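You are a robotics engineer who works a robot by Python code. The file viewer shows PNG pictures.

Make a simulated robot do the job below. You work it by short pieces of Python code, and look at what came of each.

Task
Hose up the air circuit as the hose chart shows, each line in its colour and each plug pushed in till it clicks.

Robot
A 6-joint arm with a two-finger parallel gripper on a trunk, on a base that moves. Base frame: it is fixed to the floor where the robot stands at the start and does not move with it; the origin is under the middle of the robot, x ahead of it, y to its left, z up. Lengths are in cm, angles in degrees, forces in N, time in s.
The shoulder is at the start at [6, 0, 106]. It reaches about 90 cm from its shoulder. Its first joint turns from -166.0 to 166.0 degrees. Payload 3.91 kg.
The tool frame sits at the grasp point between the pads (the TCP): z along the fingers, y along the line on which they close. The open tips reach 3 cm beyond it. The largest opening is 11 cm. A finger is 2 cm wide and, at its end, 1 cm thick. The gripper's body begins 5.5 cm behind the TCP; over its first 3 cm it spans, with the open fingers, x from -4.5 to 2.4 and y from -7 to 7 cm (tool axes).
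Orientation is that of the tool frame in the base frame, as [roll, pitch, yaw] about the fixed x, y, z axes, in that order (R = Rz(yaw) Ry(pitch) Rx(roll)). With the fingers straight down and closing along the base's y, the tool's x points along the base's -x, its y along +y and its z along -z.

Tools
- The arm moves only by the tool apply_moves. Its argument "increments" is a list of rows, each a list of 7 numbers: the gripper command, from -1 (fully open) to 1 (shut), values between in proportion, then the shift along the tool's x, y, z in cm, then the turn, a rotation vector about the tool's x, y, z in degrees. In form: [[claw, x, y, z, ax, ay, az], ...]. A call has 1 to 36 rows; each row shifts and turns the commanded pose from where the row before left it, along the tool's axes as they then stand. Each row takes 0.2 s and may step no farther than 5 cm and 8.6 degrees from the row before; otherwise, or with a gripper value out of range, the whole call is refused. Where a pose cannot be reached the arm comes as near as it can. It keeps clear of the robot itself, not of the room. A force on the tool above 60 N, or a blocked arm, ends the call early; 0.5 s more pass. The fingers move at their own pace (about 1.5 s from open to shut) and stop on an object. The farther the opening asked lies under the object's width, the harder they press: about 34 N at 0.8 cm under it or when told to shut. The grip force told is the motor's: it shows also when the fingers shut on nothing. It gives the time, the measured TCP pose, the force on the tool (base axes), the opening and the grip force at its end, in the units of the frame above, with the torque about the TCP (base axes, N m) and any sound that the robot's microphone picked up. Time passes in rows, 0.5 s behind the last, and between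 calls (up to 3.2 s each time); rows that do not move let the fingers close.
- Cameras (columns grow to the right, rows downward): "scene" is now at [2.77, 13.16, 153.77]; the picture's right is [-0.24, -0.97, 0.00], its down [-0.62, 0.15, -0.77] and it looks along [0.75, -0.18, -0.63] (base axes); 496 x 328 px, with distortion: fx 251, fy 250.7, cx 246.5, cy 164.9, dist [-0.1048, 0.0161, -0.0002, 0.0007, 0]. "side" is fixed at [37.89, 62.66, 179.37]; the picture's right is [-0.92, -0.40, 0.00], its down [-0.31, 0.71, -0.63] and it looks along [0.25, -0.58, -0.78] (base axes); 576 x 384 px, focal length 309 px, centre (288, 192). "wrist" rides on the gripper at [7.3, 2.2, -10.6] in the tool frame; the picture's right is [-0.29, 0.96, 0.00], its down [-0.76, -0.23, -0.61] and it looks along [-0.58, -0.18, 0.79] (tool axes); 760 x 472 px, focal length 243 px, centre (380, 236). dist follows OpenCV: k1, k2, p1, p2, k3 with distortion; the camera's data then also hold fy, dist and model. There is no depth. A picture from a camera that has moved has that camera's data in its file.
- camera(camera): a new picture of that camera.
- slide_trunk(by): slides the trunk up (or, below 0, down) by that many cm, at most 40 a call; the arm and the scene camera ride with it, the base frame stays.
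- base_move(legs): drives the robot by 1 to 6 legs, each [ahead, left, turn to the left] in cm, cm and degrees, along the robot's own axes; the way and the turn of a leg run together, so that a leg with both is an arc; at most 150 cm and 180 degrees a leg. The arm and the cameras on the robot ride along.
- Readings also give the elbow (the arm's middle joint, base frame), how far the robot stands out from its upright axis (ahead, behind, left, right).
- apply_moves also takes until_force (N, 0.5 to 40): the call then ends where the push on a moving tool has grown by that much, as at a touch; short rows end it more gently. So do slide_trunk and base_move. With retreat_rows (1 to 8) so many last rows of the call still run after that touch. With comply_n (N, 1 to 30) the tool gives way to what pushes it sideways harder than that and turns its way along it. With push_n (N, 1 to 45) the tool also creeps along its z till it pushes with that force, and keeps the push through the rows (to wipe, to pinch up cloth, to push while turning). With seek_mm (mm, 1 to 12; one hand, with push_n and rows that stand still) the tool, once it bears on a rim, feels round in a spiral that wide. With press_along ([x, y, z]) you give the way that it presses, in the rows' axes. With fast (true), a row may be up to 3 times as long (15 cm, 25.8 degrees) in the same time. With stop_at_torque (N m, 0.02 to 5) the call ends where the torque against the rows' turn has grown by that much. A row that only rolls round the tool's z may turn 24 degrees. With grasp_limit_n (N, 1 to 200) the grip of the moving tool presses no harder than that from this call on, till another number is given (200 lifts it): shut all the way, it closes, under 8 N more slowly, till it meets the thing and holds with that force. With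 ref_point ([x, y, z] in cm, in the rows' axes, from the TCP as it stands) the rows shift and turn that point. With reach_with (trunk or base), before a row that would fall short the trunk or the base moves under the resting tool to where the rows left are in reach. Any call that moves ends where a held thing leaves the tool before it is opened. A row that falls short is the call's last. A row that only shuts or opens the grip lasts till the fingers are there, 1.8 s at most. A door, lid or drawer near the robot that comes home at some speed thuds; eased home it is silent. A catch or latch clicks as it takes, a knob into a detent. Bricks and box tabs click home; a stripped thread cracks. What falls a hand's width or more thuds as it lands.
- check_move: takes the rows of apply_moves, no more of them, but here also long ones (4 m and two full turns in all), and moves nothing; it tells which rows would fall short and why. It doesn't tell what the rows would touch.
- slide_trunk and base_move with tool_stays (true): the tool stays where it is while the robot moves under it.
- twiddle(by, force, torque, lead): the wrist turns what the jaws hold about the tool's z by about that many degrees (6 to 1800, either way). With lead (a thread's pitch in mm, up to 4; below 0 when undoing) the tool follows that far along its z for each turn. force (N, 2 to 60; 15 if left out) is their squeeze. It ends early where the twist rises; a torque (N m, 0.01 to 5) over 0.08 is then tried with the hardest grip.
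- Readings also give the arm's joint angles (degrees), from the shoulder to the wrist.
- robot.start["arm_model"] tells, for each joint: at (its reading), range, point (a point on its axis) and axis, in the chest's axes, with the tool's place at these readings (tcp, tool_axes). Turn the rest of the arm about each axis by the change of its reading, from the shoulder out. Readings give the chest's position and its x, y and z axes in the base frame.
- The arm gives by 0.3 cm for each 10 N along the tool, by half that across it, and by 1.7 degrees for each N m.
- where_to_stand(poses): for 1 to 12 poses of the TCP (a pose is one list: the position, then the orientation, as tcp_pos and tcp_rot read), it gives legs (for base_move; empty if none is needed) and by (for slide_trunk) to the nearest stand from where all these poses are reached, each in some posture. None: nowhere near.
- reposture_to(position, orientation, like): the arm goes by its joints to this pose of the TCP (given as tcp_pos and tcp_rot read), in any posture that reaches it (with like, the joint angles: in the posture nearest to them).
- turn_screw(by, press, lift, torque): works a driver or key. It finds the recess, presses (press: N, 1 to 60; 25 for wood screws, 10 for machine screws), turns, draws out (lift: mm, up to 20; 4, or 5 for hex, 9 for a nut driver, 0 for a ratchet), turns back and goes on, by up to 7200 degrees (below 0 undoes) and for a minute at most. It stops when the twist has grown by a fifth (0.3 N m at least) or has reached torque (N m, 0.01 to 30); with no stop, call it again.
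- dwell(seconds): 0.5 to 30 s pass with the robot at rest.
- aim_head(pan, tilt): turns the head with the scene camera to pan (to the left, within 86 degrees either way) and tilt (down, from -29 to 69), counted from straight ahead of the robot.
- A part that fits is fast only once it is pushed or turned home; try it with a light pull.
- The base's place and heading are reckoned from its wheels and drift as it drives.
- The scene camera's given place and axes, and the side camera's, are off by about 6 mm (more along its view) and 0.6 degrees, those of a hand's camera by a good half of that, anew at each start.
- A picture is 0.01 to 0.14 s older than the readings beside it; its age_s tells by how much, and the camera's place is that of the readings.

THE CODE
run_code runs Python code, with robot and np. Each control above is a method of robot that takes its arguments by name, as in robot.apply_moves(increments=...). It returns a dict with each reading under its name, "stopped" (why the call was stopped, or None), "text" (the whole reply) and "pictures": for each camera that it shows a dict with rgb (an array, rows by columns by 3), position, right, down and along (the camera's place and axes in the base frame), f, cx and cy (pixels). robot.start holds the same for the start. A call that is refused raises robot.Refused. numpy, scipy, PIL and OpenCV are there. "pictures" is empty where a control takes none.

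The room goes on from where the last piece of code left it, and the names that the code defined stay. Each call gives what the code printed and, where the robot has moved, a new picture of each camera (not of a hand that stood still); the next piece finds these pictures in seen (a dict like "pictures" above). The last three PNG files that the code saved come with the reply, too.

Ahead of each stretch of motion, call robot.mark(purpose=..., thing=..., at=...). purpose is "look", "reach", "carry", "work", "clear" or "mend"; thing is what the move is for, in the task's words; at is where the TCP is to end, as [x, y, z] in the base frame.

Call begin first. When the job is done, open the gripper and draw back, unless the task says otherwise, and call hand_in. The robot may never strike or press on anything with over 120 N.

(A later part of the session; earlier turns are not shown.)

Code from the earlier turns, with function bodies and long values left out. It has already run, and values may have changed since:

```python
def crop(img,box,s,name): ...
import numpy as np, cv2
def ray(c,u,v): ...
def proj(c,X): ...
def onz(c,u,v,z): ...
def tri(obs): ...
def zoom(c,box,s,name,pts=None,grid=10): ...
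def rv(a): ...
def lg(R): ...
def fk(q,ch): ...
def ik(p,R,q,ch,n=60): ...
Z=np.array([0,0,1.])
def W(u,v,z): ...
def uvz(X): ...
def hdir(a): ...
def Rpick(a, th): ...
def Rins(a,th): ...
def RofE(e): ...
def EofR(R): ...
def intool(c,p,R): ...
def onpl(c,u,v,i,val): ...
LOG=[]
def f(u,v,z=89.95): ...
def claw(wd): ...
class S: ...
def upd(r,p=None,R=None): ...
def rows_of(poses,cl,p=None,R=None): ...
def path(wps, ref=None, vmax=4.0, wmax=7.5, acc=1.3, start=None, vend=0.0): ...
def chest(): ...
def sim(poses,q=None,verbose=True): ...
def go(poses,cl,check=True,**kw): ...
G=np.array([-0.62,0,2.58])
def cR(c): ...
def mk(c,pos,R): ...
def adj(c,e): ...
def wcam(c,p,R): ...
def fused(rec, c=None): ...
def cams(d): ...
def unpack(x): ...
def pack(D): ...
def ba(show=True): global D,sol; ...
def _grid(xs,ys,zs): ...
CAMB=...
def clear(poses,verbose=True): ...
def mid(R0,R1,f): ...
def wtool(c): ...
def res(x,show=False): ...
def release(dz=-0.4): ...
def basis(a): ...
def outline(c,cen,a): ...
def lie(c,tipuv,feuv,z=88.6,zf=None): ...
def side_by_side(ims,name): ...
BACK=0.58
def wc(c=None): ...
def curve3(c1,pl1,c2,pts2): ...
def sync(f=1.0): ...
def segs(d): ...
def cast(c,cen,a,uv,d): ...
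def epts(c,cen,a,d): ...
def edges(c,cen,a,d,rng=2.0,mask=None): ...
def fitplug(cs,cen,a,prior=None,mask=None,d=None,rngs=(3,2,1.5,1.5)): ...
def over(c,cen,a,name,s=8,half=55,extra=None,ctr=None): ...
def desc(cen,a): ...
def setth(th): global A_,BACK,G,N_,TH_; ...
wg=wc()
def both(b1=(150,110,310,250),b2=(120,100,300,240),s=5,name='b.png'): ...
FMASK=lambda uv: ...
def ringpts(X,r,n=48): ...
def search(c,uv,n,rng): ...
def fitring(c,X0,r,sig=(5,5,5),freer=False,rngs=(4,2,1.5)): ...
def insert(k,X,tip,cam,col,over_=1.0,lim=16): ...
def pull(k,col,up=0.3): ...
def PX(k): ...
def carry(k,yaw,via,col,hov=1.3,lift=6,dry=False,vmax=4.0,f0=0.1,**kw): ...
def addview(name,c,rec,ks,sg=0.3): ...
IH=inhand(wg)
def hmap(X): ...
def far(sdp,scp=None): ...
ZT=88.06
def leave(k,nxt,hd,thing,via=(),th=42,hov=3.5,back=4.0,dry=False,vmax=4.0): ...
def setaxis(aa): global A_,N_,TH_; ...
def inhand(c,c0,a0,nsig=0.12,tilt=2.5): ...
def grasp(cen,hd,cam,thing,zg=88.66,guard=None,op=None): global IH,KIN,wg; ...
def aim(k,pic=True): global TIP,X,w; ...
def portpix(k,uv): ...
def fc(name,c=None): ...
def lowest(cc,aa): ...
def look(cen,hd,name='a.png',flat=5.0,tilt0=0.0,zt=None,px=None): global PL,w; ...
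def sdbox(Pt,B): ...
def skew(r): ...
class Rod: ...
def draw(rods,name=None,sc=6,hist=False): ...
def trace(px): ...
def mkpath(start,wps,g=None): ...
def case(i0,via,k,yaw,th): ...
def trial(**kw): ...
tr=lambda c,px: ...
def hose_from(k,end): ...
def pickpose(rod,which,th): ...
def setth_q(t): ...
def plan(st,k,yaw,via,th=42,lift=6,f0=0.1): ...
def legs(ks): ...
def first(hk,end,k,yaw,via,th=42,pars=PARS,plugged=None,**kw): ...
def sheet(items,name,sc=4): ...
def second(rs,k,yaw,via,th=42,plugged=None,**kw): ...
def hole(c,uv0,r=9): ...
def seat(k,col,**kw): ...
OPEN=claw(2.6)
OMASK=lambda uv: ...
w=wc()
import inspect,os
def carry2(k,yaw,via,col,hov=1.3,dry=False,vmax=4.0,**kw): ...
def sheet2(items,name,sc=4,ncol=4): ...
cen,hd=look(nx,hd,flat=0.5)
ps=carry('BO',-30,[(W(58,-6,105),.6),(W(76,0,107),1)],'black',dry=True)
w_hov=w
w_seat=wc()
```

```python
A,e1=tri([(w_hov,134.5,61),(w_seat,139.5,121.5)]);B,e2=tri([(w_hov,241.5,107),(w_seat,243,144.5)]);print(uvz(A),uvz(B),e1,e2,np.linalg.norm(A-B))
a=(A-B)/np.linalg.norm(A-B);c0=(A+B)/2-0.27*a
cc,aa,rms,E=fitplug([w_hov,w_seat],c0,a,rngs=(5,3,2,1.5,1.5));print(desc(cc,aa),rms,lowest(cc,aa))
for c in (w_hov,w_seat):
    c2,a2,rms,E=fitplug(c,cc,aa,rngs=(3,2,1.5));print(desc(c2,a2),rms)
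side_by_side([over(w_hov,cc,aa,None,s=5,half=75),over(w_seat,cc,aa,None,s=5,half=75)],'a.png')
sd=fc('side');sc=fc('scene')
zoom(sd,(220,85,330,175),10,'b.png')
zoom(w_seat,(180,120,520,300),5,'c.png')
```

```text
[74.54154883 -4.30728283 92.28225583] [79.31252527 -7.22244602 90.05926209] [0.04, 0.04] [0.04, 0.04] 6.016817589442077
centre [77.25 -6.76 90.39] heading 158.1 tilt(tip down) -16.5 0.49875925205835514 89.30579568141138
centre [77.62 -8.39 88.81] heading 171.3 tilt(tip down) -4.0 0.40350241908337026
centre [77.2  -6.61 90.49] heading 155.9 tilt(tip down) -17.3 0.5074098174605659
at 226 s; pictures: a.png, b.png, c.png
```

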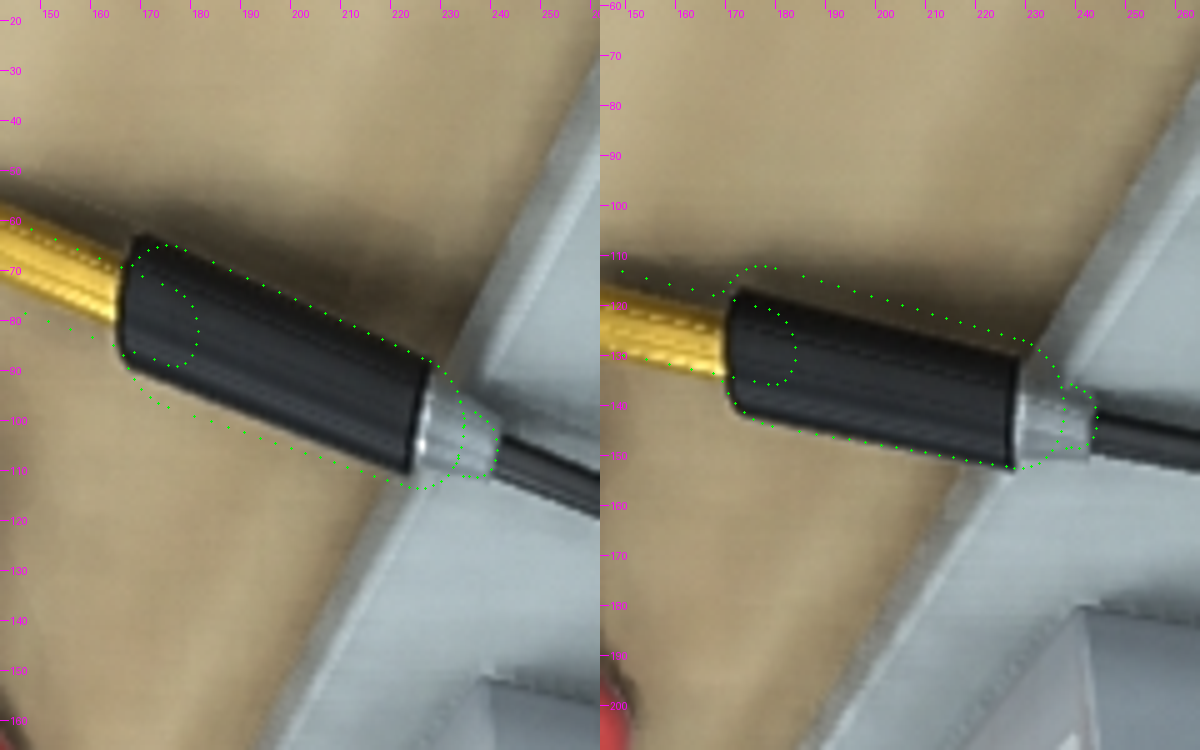

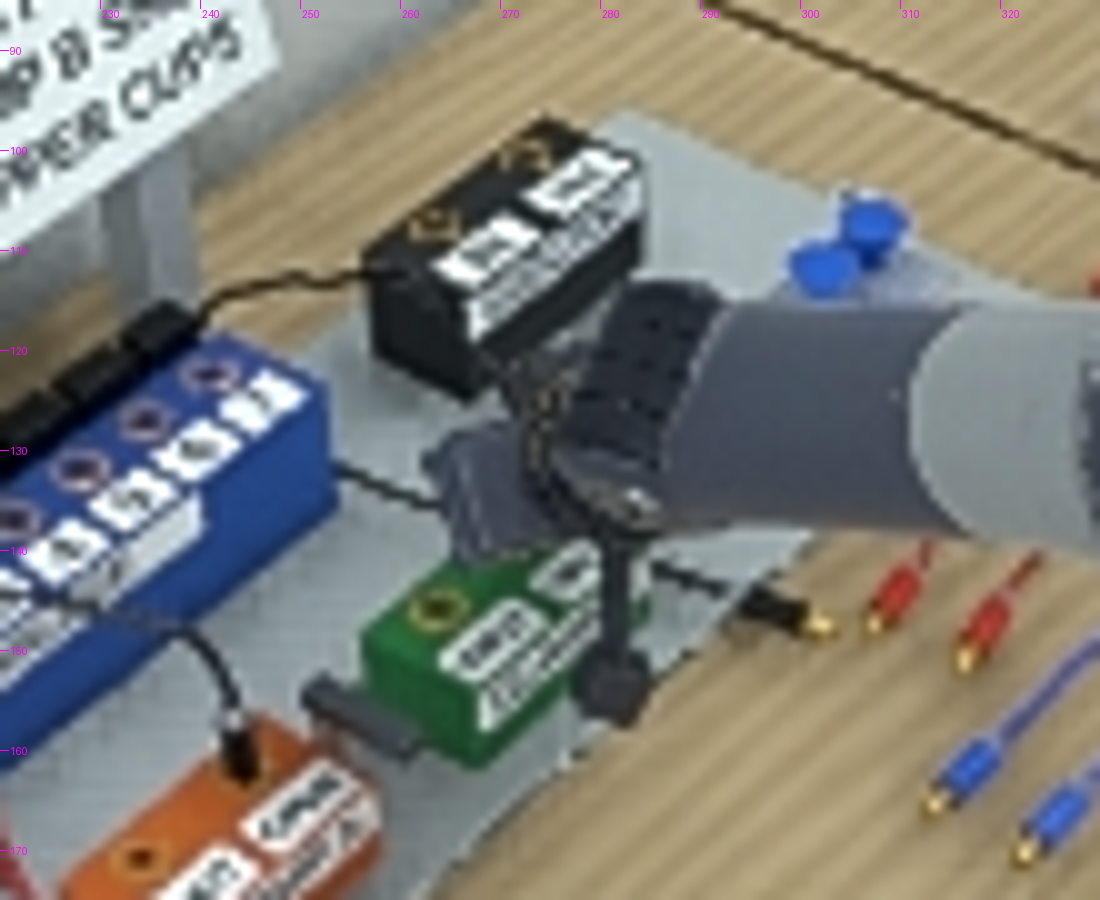

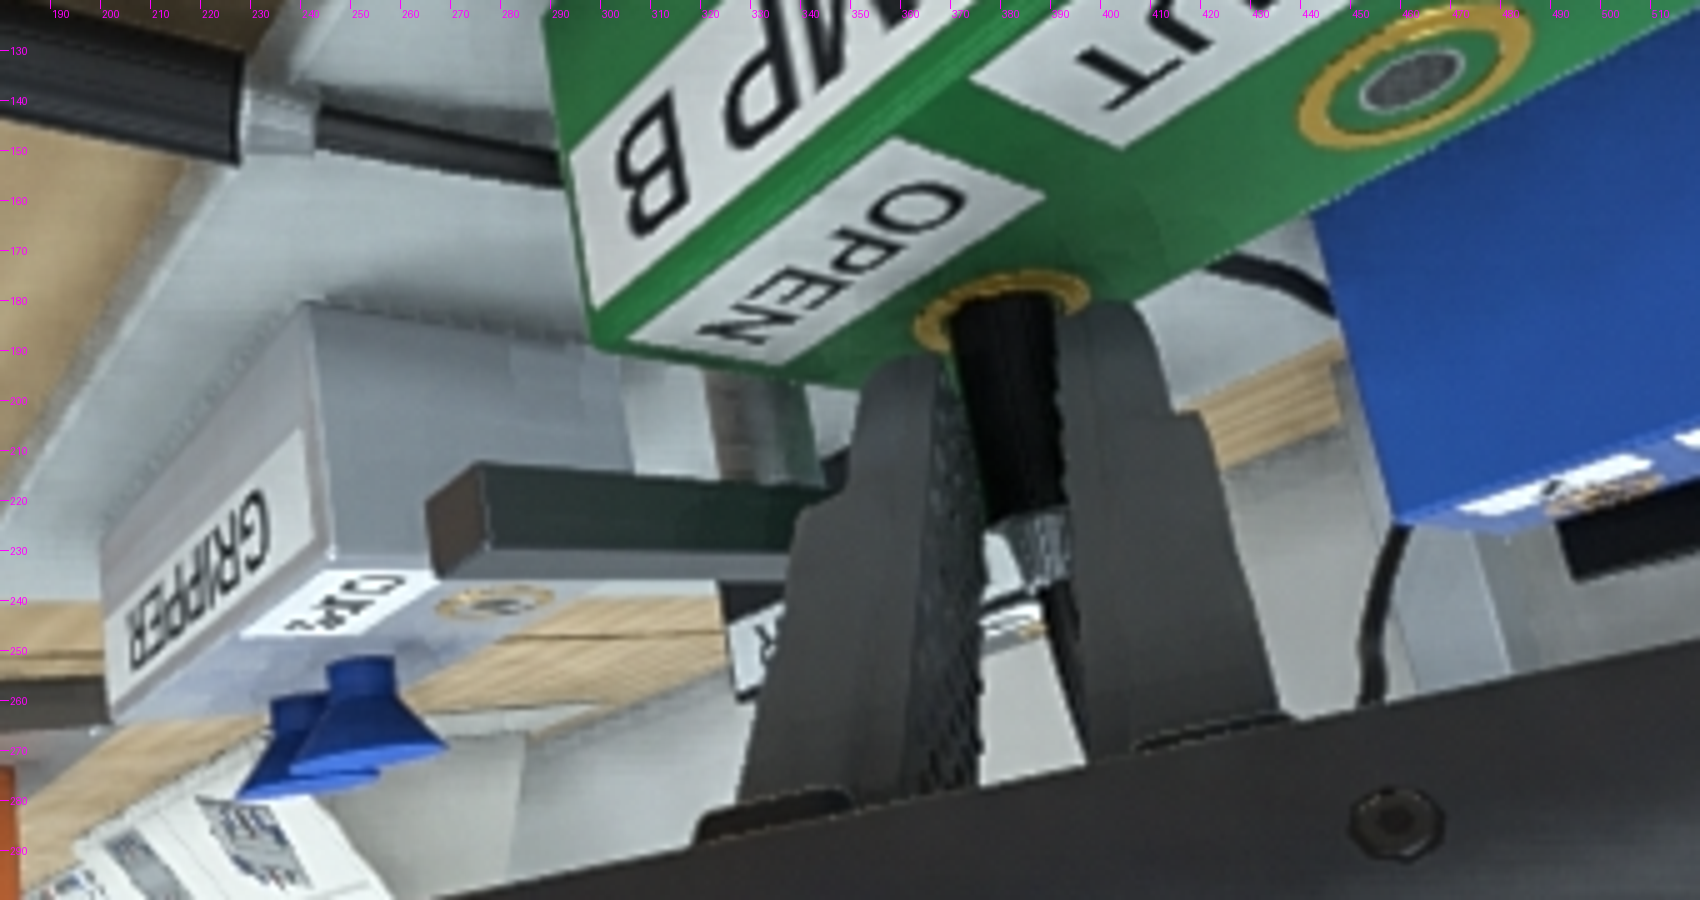

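```python
A=onz(w_seat,139.5,121.5,88.6);B=onz(w_seat,243,144.5,89.2);print(uvz(A),uvz(B),np.linalg.norm(A-B))
a=(A-B)/np.linalg.norm(A-B);c0=(A+B)/2-0.27*a
cc,aa,rms,E=fitplug(w_seat,c0,a,rngs=(5,3,2,1.5,1.5));print(desc(cc,aa),rms,lowest(cc,aa))
pr=lambda c_,a_: np.array([(lowest(c_,a_)-ZT)/0.05])
cc,aa,rms,E=fitplug(w_seat,c0,a,prior=pr,rngs=(5,3,2,1.5,1.5));print(desc(cc,aa),rms,lowest(cc,aa))
over(w_seat,cc,aa,'a.png',s=6,half=75)
A2,e1=tri([(w_seat,139.5,121.5),(sd,303.2,147.8)]);B2,e2=tri([(w_seat,243,144.5),(sd,292.6,144.3)]);print(uvz(A2),uvz(B2),e1,e2)
print('hose',[uvz(onz(sd,*p,89.1)).round(1) for p in[(285.5,142.2),(263.5,135.5),(253.5,131.8)]], uvz(onz(w_seat,291,154,89.1)).round(1))
# the clamp arm, from the two wrist views
zoom(w_hov,(200,130,400,270),6,'b.png')
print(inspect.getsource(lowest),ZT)
```

```text
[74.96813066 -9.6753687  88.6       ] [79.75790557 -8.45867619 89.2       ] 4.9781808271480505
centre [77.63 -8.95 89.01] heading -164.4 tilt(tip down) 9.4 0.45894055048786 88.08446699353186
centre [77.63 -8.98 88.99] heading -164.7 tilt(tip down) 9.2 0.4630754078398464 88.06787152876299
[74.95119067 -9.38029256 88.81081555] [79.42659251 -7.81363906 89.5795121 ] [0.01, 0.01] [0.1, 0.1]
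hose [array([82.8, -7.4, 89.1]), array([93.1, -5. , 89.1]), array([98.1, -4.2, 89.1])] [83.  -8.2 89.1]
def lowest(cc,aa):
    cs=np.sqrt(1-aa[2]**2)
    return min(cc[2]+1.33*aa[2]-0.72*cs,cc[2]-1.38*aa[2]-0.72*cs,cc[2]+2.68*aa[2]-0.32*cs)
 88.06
at 226 s; pictures: a.png, b.png
```

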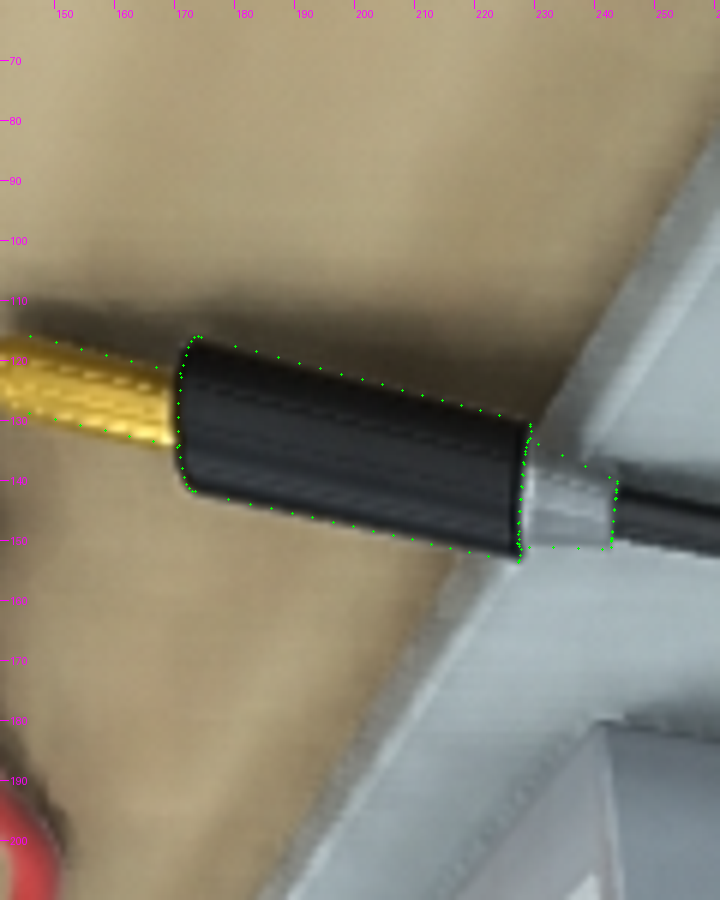

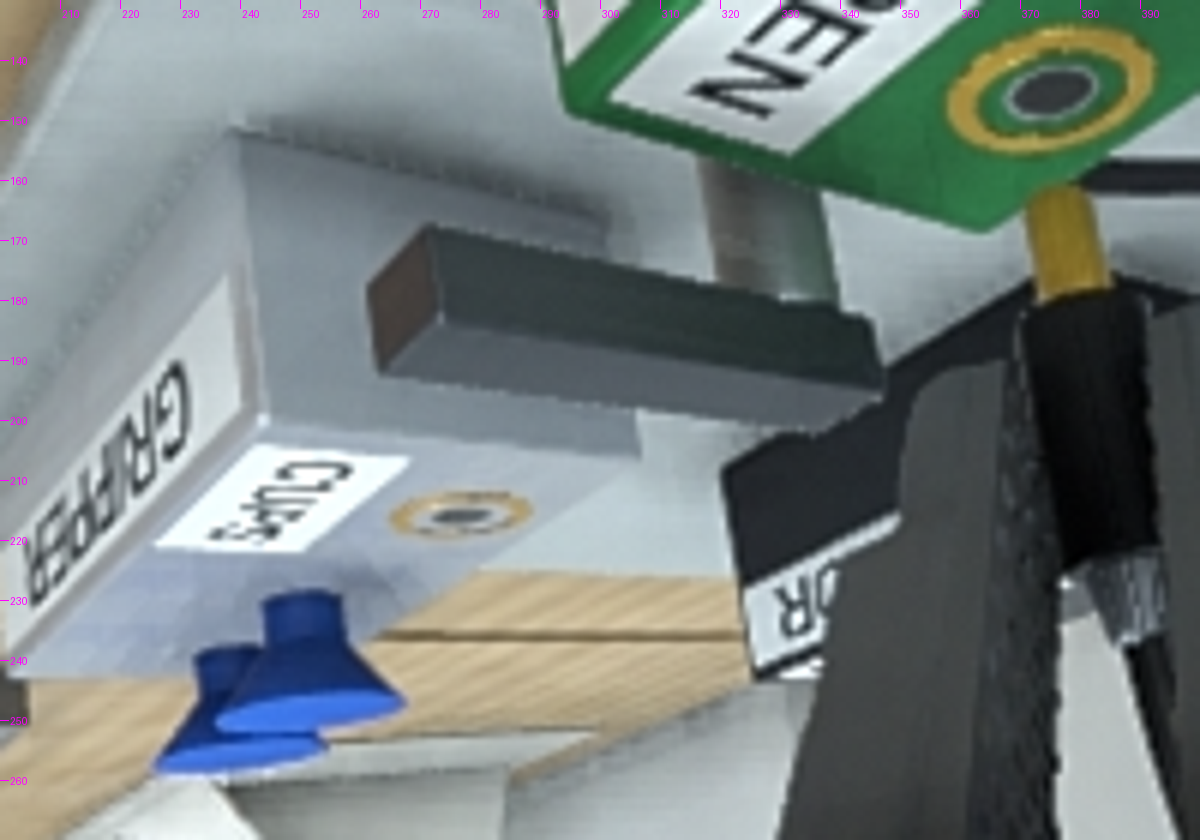

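```python
for p1,p2 in [((271.5,167.5),(276,212.3)),((261.3,178),(265.3,221)),((263,192),(267.3,235.5)),((273.5,183.3),(278.3,229.7))]:
    X_,e=tri([(w_hov,*p1),(w_seat,*p2)]);print(uvz(X_).round(2),e)
PLk=(cc,aa)
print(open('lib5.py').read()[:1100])
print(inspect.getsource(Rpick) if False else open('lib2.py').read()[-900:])
def clear2(ps):
    # dense test of the gripper's body, fingers and camera
    Bd=_grid(np.linspace(-4.5,2.4,15),np.linspace(-7,7,29),[-5.5,-6,-6.5,-7,-7.5,-8,-8.5,-9.5,-10.5,-11.5])
    Fg=_grid([-1,0,1],[-2.4,-1.8,-1.3,1.3,1.8,2.4],np.linspace(3,-5.5,18))
    out=[]
    for Pn in(Bd,Fg,CAMB):
        m=[]
        for p,R in ps:
            X=uvz(p+Pn@R.T);m.append((X[:,2]-hmap(X)).min())
        out.append((round(float(min(m)),2),int(np.argmin(m))))
    print('body/fingers/cam',out);return out
for phi in(70,75,80,85,90):
    setth_q(phi-9.2);R=Rpick(195.3,phi);g=cc-0.3*aa;print(phi,G.round(2),end=' ');clear2([(g-R@G,R)])
for phi in(46,50,55):
  for u in(72,71,70,69):
    setth_q(phi);R=Rpick(180,phi);g=W(u,-7,88.66);print(phi,u,end=' ');clear2([(g-R@G,R)])
```

```text
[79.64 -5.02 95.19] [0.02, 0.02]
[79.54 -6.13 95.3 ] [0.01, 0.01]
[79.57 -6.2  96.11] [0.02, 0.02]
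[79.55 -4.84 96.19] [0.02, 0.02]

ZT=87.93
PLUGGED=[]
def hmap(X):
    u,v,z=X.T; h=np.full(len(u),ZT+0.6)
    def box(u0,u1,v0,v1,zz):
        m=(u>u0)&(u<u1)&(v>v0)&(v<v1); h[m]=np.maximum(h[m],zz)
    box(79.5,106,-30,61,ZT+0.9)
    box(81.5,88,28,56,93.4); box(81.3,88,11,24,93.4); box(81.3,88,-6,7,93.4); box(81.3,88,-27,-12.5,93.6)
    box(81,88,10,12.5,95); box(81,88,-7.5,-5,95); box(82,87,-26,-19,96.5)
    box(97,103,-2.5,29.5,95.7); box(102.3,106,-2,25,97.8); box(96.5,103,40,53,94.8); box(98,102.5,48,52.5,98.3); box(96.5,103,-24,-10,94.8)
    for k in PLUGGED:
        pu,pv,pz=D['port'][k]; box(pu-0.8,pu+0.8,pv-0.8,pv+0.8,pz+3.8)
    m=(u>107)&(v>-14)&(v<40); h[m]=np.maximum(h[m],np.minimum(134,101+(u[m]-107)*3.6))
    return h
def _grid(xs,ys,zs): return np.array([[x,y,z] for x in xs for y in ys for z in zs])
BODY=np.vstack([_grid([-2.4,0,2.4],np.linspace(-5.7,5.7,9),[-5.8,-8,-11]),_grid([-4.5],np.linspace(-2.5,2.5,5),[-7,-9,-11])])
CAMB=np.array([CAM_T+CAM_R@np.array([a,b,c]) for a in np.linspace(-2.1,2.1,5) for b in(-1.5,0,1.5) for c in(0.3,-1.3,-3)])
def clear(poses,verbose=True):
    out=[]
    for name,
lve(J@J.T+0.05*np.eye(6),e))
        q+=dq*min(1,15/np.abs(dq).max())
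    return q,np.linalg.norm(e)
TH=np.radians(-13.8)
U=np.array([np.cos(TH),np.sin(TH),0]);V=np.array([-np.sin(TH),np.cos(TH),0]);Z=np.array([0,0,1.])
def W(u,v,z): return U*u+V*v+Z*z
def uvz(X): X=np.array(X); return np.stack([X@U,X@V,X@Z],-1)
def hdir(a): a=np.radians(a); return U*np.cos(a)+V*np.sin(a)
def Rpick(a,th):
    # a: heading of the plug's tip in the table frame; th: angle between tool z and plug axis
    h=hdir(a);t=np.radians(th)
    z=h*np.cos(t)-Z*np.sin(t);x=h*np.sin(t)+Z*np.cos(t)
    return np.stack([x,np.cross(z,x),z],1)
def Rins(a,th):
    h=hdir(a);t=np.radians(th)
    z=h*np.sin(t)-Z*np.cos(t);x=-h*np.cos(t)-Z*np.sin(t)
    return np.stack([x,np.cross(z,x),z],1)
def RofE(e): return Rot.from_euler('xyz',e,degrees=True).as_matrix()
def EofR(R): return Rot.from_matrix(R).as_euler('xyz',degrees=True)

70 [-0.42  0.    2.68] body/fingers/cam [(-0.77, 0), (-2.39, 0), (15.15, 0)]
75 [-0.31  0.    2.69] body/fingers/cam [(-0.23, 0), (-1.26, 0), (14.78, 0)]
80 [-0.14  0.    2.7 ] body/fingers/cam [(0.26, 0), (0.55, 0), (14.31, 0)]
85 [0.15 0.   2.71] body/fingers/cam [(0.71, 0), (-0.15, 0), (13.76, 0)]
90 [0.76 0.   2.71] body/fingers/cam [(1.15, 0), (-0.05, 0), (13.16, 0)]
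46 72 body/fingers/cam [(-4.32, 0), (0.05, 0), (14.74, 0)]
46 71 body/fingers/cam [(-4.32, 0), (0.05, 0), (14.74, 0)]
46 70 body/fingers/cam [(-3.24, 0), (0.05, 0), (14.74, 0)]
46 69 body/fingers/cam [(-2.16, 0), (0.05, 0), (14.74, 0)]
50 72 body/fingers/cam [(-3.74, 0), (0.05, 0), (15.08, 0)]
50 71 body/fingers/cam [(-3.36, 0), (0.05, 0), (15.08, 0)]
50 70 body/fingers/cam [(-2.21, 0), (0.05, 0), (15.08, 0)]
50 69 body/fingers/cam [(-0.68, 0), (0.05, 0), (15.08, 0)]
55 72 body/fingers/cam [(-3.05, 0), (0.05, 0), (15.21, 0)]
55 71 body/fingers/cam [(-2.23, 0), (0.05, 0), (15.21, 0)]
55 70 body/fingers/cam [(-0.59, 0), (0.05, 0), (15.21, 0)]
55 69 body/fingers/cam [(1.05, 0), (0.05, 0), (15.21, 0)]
at 226 s; pictures: none, as the robot has not moved
```

```python
def clear2(ps,op=2.6):
    Bd=_grid(np.linspace(-4.5,2.4,15),np.linspace(-7,7,29),[-5.5,-6,-6.5,-7,-7.5,-8,-8.5,-9.5,-10.5,-11.5])
    Fg=_grid([-1,0,1],[s_*(op/2+t_) for s_ in(-1,1) for t_ in(0,0.5,1.1)],np.linspace(3,-5.5,18))
    out=[]
    for Pn in(Bd,Fg,CAMB):
        m=[]
        for p,R in ps:
            X=uvz(p+Pn@R.T);m.append((X[:,2]-hmap(X)).min())
        out.append((round(float(min(m)),2),int(np.argmin(m))))
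    print('body/fingers/cam',out);return out
G=np.array([0,0,2.55])
p_=S.seat.copy();R_=S.R.copy();g0=p_+R_@G
Rg=Rpick(193,90);gk=cc+0.3*aa
wps=[(g0-R_[:,2]*3.5,R_),(W(78.3,-1.5,99.5),mid(R_,Rg,0.4)),(W(76.6,-7,96),mid(R_,Rg,0.9)),(gk+Z*2.8,Rg)]
ps=path(wps,start=(p_,R_),vmax=3.0);clear2(ps[1:],2.35);sim(ps);print(uvz(gk))
for p,R in ps: print(uvz(p+R@G).round(1),end=' ');clear2([(p,R)],2.35)
clear2([(gk-Rg@G,Rg)],2.6)
print(robot.check_move(increments=rows_of(ps,OPEN))['text'])
```

```text
body/fingers/cam [(3.69, 11), (2.69, 0), (12.1, 0)]
sim n 13 ok True min [  7.  22.  62. -36.  26. -36.] max [23. 43. 90.  1. 74. 50.] step [ 2.  4.  4. 11.  7. 16.] end [ 23.  43.  62.   0.  74. -36.]
[77.34752497 -9.05363922 88.94334436]
[84.5 -1.5 95.8] body/fingers/cam [(7.21, 0), (-1.18, 0), (10.63, 0)]
[83.4 -0.7 97.3] body/fingers/cam [(10.01, 0), (2.69, 0), (12.1, 0)]
[81.3 -0.7 98.6] body/fingers/cam [(13.04, 0), (4.01, 0), (14.04, 0)]
[79.9 -0.9 99.1] body/fingers/cam [(14.12, 0), (5.65, 0), (15.74, 0)]
[79.  -1.2 99.4] body/fingers/cam [(16.67, 0), (10.08, 0), (17.2, 0)]
[78.3 -1.5 99.5] body/fingers/cam [(17.21, 0), (10.46, 0), (18.47, 0)]
[77.7 -2.3 99.3] body/fingers/cam [(17.42, 0), (10.27, 0), (19.35, 0)]
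[77.2 -3.5 98.7] body/fingers/cam [(11.62, 0), (9.78, 0), (19.84, 0)]
[76.8 -4.9 97.8] body/fingers/cam [(10.34, 0), (8.98, 0), (19.94, 0)]
[76.6 -6.6 96.4] body/fingers/cam [(8.66, 0), (7.76, 0), (19.49, 0)]
[76.8 -8.1 94.2] body/fingers/cam [(6.19, 0), (5.61, 0), (17.84, 0)]
[77.2 -8.8 92.4] body/fingers/cam [(4.38, 0), (3.9, 0), (16.3, 0)]
[77.3 -9.1 91.7] body/fingers/cam [(3.69, 0), (3.24, 0), (15.69, 0)]
body/fingers/cam [(0.89, 0), (0.44, 0), (12.89, 0)]
every row is in reach
at 226 s; pictures: scene, wrist, side
```

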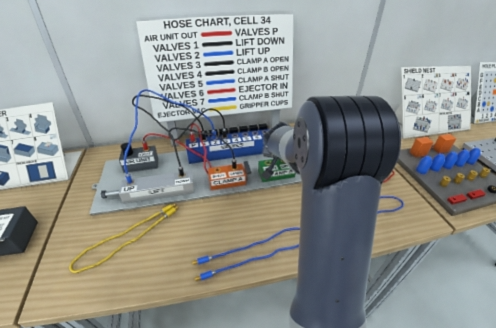

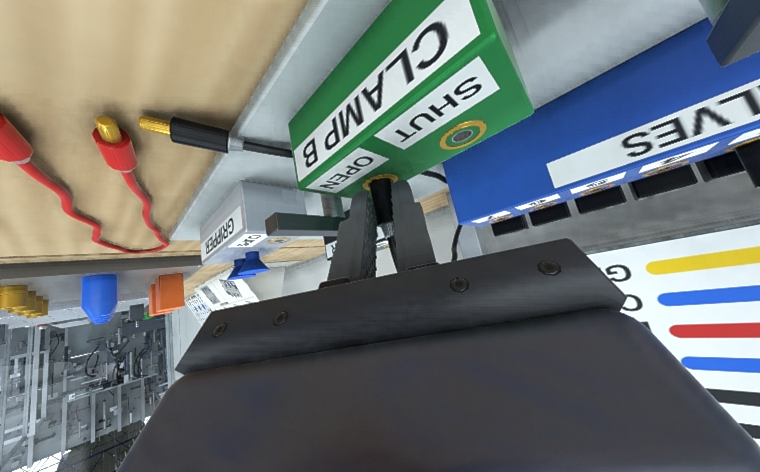

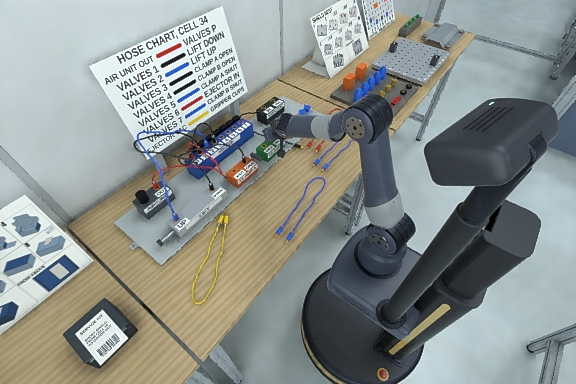

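```python
robot.mark(purpose="clear",thing="hose plug in CLAMP B OPEN, let go",at=list(p_))
go([(p_,R_),(p_,R_)],claw(2.2),check=False)
robot.mark(purpose="reach",thing="black hose (VALVES 4 line), second plug",at=list(ps[-1][0]))
r=go(ps,[claw(2.2)]*3+[OPEN]*(len(ps)-3))
cen,hd=look(cc,195.3,flat=5,tilt0=9)
both((220,80,390,240),(220,110,420,270))
```

```text
#80 t227.5 tcp(uvz) [83.48 -1.15 97.07] err [ 0.1  -0.26 -0.08] [ 0.5  0.  -0.2] F [-0.   0.1 -0.8] T [ 0.02  0.   -0.01] w 2.22 0.1 q [  8.6  31.7  86.5 -34.7  25.7  49. ] chestz 98.23 stop: None ["joints allow a turn about the tool's z of: [120.0, -220.0]", 'stops so far: 1, the hardest at 64 N']
sim n 13 ok True min [  7.  23.  62. -35.  26. -36.] max [23. 44. 90.  1. 75. 49.] step [ 2.  4.  4. 11.  7. 16.] end [ 23.  44.  62.   0.  75. -36.]
#81 t230.9 tcp(uvz) [77.35 -9.47 94.05] err [ 0.   -0.42 -0.24] [ 0.1 -0.1 -0.5] F [-0.1  0.7  0.6] T [ 0.01  0.01 -0.01] w 2.64 0.1 q [ 23.6  43.9  61.8   0.2  74.2 -35.8] chestz 98.22 stop: None ["joints allow a turn about the tool's z of: [200.0, -130.0]", 'stops so far: 1, the hardest at 64 N']
centre [77.48 -8.76 89.06] heading -160.6 tilt(tip down) 12.6 rms 0.4 n 52
 free: centre [77.48 -8.76 89.06] heading -160.5 tilt(tip down) 12.7 rms 0.4
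at 231 s; pictures: scene, wrist, side, a.png, b.png
```

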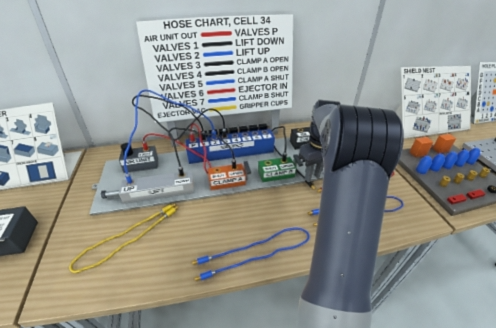

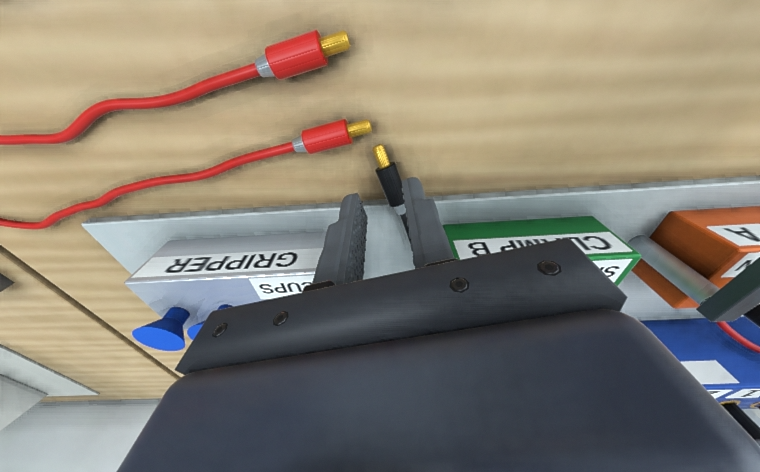

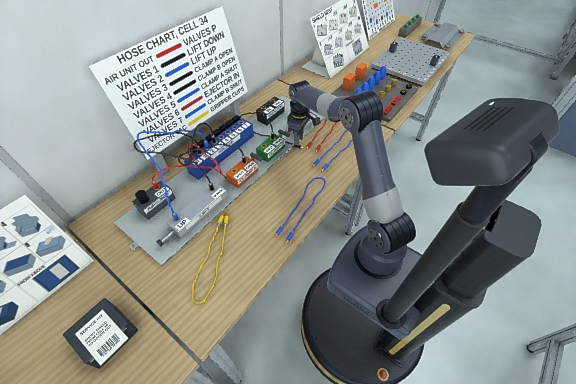

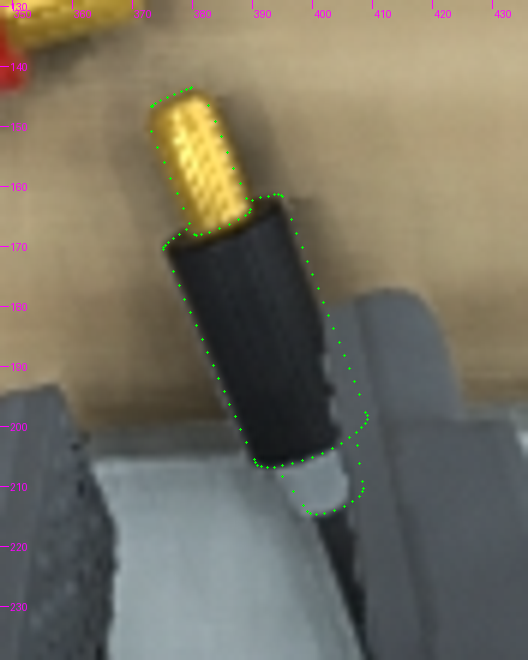

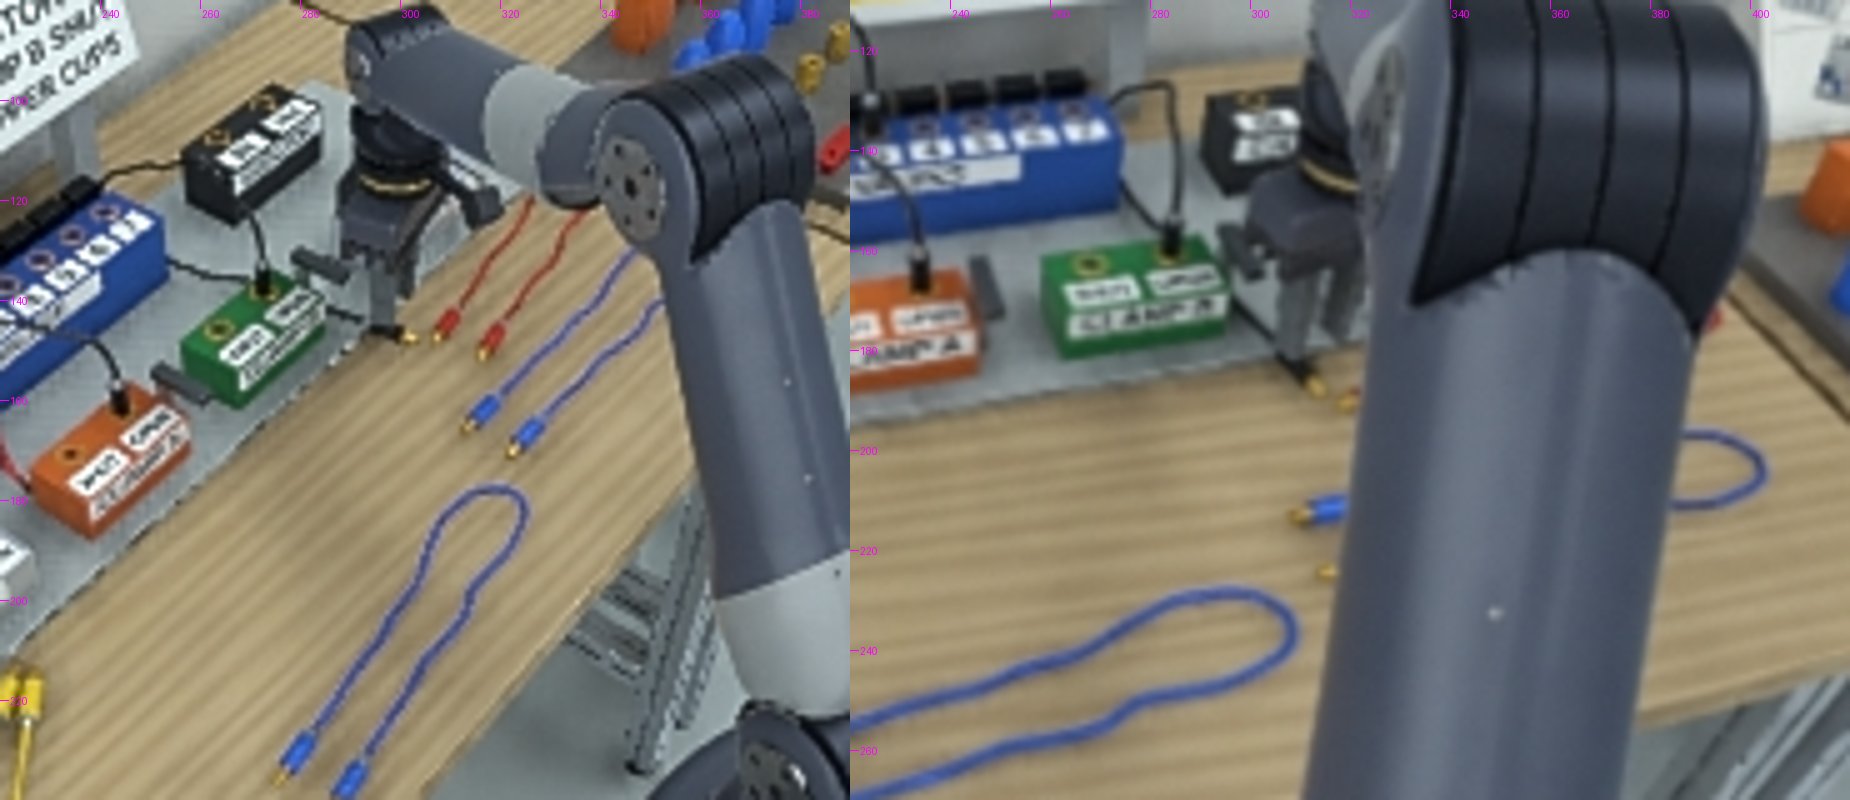

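```python
pf,Rf=fused(LOG[-1],w['raw'])
G=np.array([0,0,2.55]);Rg=Rpick(198,90);g=PL[0]+0.3*PL[1];g[2]=89.0
clear2([(g-Rg@G,Rg)])
g=g+0.9*((S.p+S.R@G)-(pf+Rf@G))
h=(S.p+S.R@G)[2]-g[2]
ps=path([(g+Z*h*0.45,Rg),(g,Rg)],vmax=2.0,acc=0.9,wmax=6)
robot.mark(purpose="reach",thing="black hose (VALVES 4 line), second plug",at=list(ps[-1][0]))
r=go(ps,OPEN,until_force=6);assert not r['stopped']
r=go([ps[-1]],1.0,check=False)
wg=wc();pf,Rf=fused(LOG[-1],wg['raw']);print('G',uvz(pf+Rf@G).round(2))
zoom(wg,(320,100,440,260),5,'a.png')
```

```text
body/fingers/cam [(0.95, 0), (0.5, 0), (12.95, 0)]
sim n 4 ok True min [ 23.  44.  62.   0.  70. -41.] max [ 24.  45.  65.   0.  74. -36.] step [0. 1. 1. 0. 2. 3.] end [ 23.  45.  65.   0.  70. -41.]
#82 t232.5 tcp(uvz) [77.18 -8.87 91.44] err [ 0.1  -0.33 -0.27] [ 0.2  0.2 -0.1] F [ 0.1 -0.1  0.5] T [0.02 0.01 0.  ] w 2.64 0.1 q [ 23.   44.9  64.8   0.1  70.4 -40.6] chestz 98.23 stop: None ["joints allow a turn about the tool's z of: [210.0, -130.0]", 'stops so far: 1, the hardest at 64 N']
#83 t233.3 tcp(uvz) [77.17 -8.84 91.46] err [ 0.08 -0.3  -0.25] [ 0.2  0.2 -0.1] F [-0.3  0.7  0. ] T [ 0.03  0.01 -0.03] w 1.33 34.4 q [ 23.   44.9  64.8   0.1  70.5 -40.6] chestz 98.22 stop: None ['mean force: [0.03, 0.05, 0.31]', "joints allow a turn about the tool's z of: [210.0, -130.0]", 'stops so far: 1, the hardest at 64 N']
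G [77.18 -8.81 88.95]
at 233 s; pictures: scene, wrist, side, a.png
```

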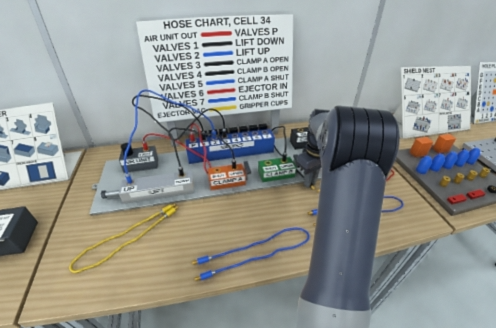

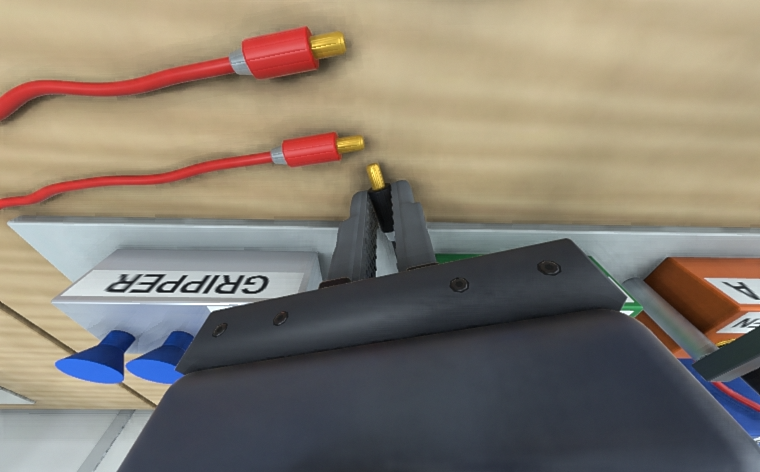

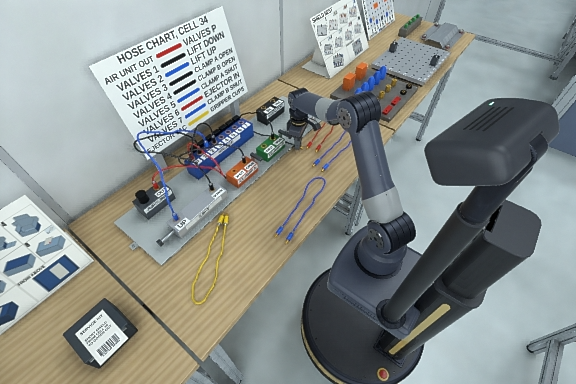

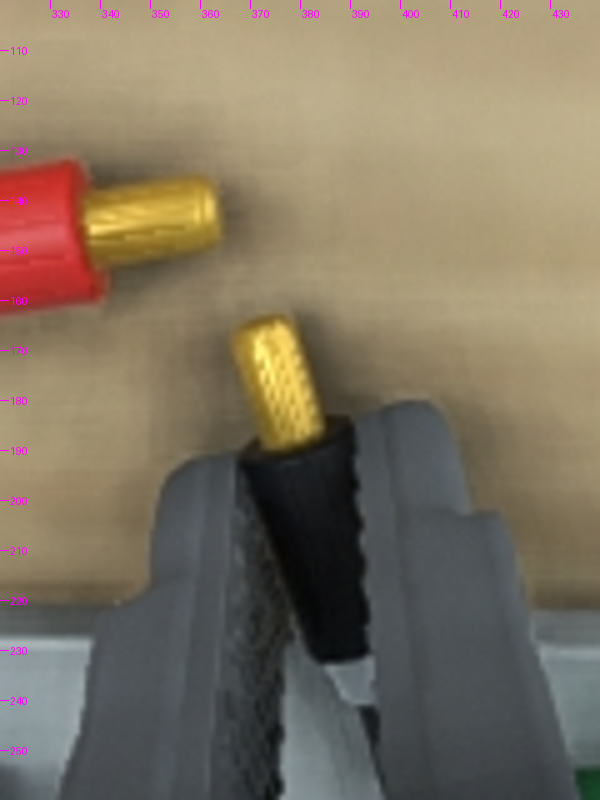

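```python
off=(S.p+S.R@G)-(pf+Rf@G)
g0=S.p+S.R@G
R1=Rpick(160,84);gE=W(67.2,-0.5,88.9)+off
ps=path([(g0+W(-1.2,0.5,0.9),Rpick(194,90)),(W(71.5,-4.2,89.9)+off,Rpick(175,88)),(gE,R1)],vmax=2.5,acc=1.0)
clear2(ps,1.33);print(len(ps))
robot.mark(purpose="carry",thing="black hose plug, out from under the clamp's arm",at=list(ps[-1][0]))
r=go(ps,1.0,until_force=8)
both((220,80,390,240),(220,110,420,270))
```

```text
body/fingers/cam [(1.5, 0), (0.5, 7), (13.5, 0)]
8
sim n 8 ok True min [ 18.  31.  65.  -1.  67. -41.] max [23. 45. 88.  0. 70.  2.] step [1. 3. 4. 0. 1. 8.] end [18. 31. 88.  0. 67.  2.]
#84 t239.0 tcp(uvz) [67.49 -0.52 91.48] err [ 0.13 -0.2  -0.16] [ 0.2 -0.1 -0.3] F [ 0.5 -0.3  0.2] T [-0.02 -0.03  0.04] w 1.33 33.9 q [18.  31.3 87.9  0.5 66.6  2.4] chestz 98.23 stop: None ["joints allow a turn about the tool's z of: [170.0, -170.0]", 'stops so far: 1, the hardest at 64 N']
at 239 s; pictures: scene, wrist, side, b.png
```

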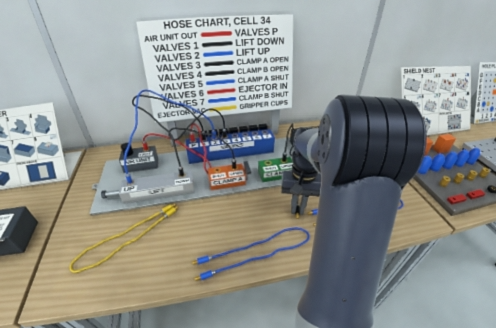

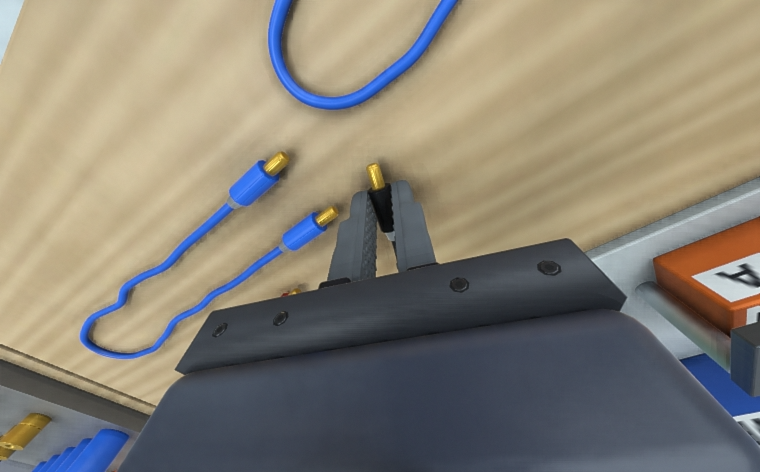

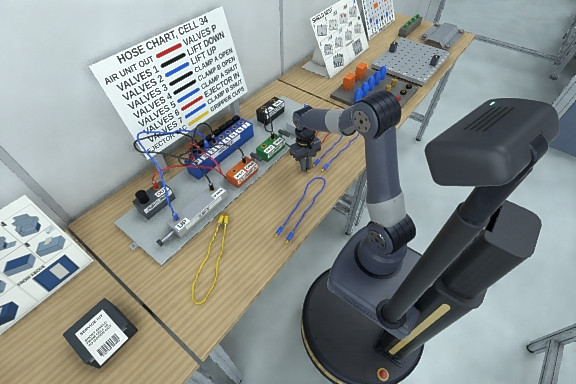

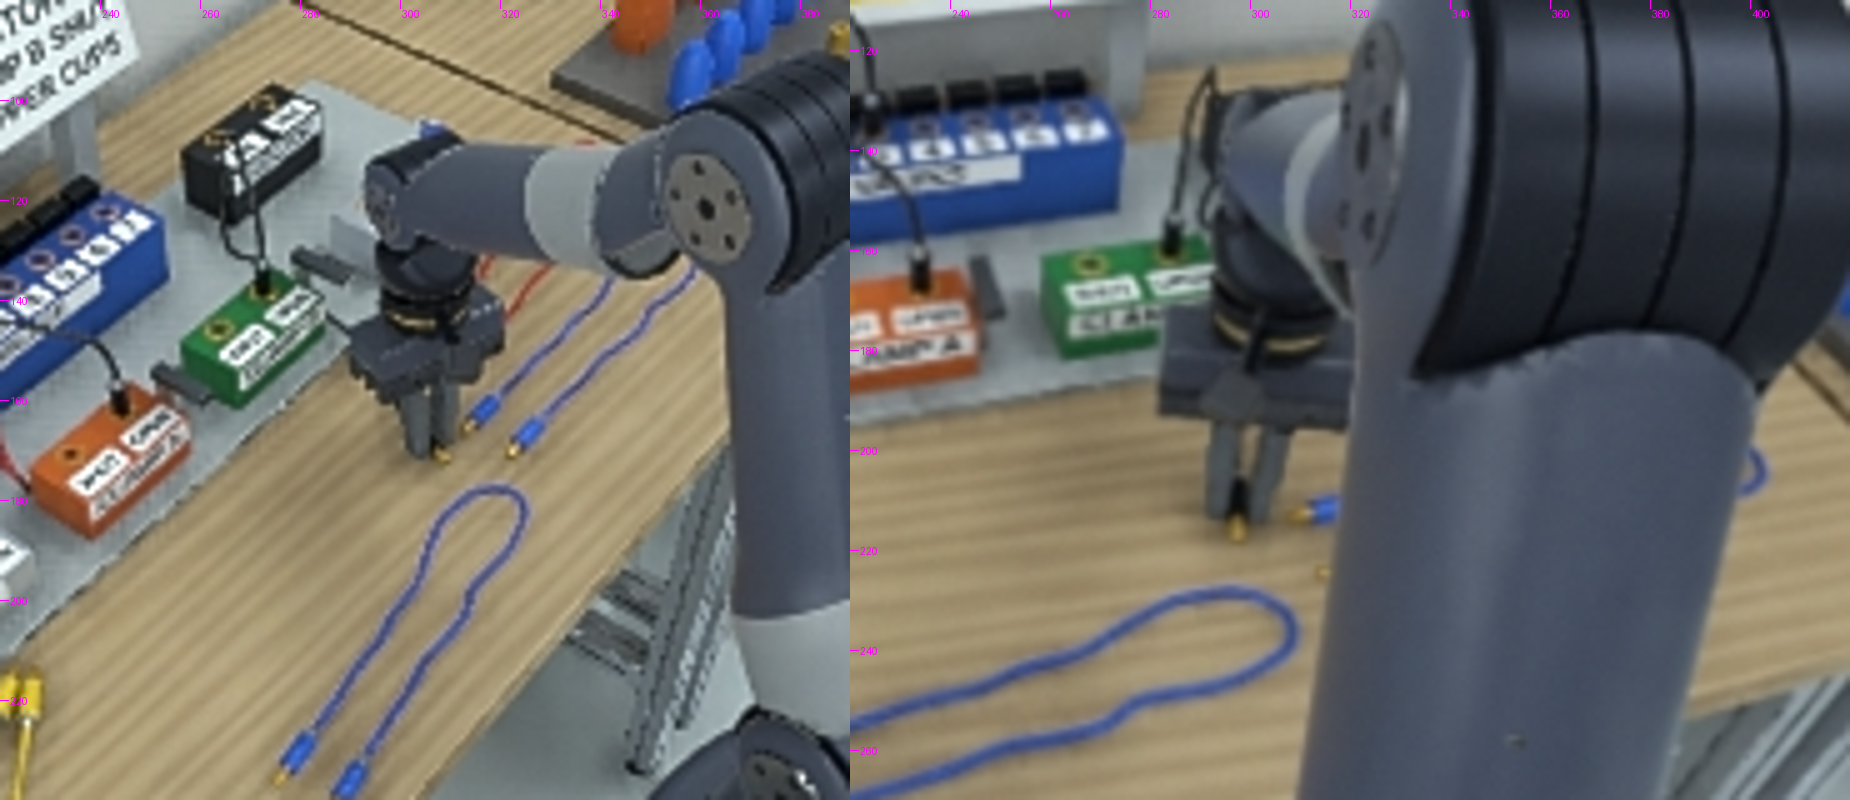

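```python
wd=wc();pf,Rf=fused(LOG[-1],wd['raw']);gm=pf+Rf@G;print(uvz(gm))
off=(S.p+S.R@G)-gm
cen=gm-0.3*hdir(160);cen[2]=88.8
setth(48)
Rg=Rpick(160,48);g=cen-BACK*hdir(160);g[2]=88.66+0.5
g0=S.p+S.R@G
ps=path([((g0+g+off)/2+Z*0.15,mid(S.R,Rg,0.5)),(g+off,Rg)],vmax=2.0,acc=0.9)
clear2(ps);clear2([(g-Z*0.5-Rg@G,Rg)])
ps=[(S.p,S.R)]+ps
robot.mark(purpose="reach",thing="black hose (VALVES 4 line), second plug, grip at a slant",at=list(ps[-1][0]))
r=go(ps,OPEN)
cen,hd=look(cen,160,flat=5,tilt0=3)
both((220,80,390,240),(220,110,420,270))
```

```text
[67.2128009  -0.39205069 89.00611552]
G [-0.58  0.    2.62] BACK 0.6
body/fingers/cam [(1.03, 6), (0.54, 0), (14.07, 0)]
body/fingers/cam [(0.43, 0), (0.05, 0), (14.92, 0)]
sim n 8 ok True min [18. 31. 58.  0. 67.  2.] max [ 18.  54.  88.   1. 110.   2.] step [0. 5. 6. 0. 9. 0.] end [ 18.  54.  58.   1. 110.   2.]
#85 t241.3 tcp(uvz) [69.26 -1.01 91.4 ] err [ 0.06 -0.02 -0.2 ] [ 0.3 -0.2 -0. ] F [ 0.4  0.2 -0.7] T [0.   0.02 0.01] w 2.63 0.0 q [ 18.5  54.2  57.7   1.7 110.    1.8] chestz 98.23 stop: None ["joints allow a turn about the tool's z of: [170.0, -170.0]", 'stops so far: 1, the hardest at 64 N']
centre [67.16 -0.45 88.86] heading 171.9 tilt(tip down) 3.9 rms 0.18 n 13
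 free: centre [67.92 -0.29 90.98] heading 175.6 tilt(tip down) 28.2 rms 0.14
at 241 s; pictures: scene, wrist, side, a.png, b.png
```

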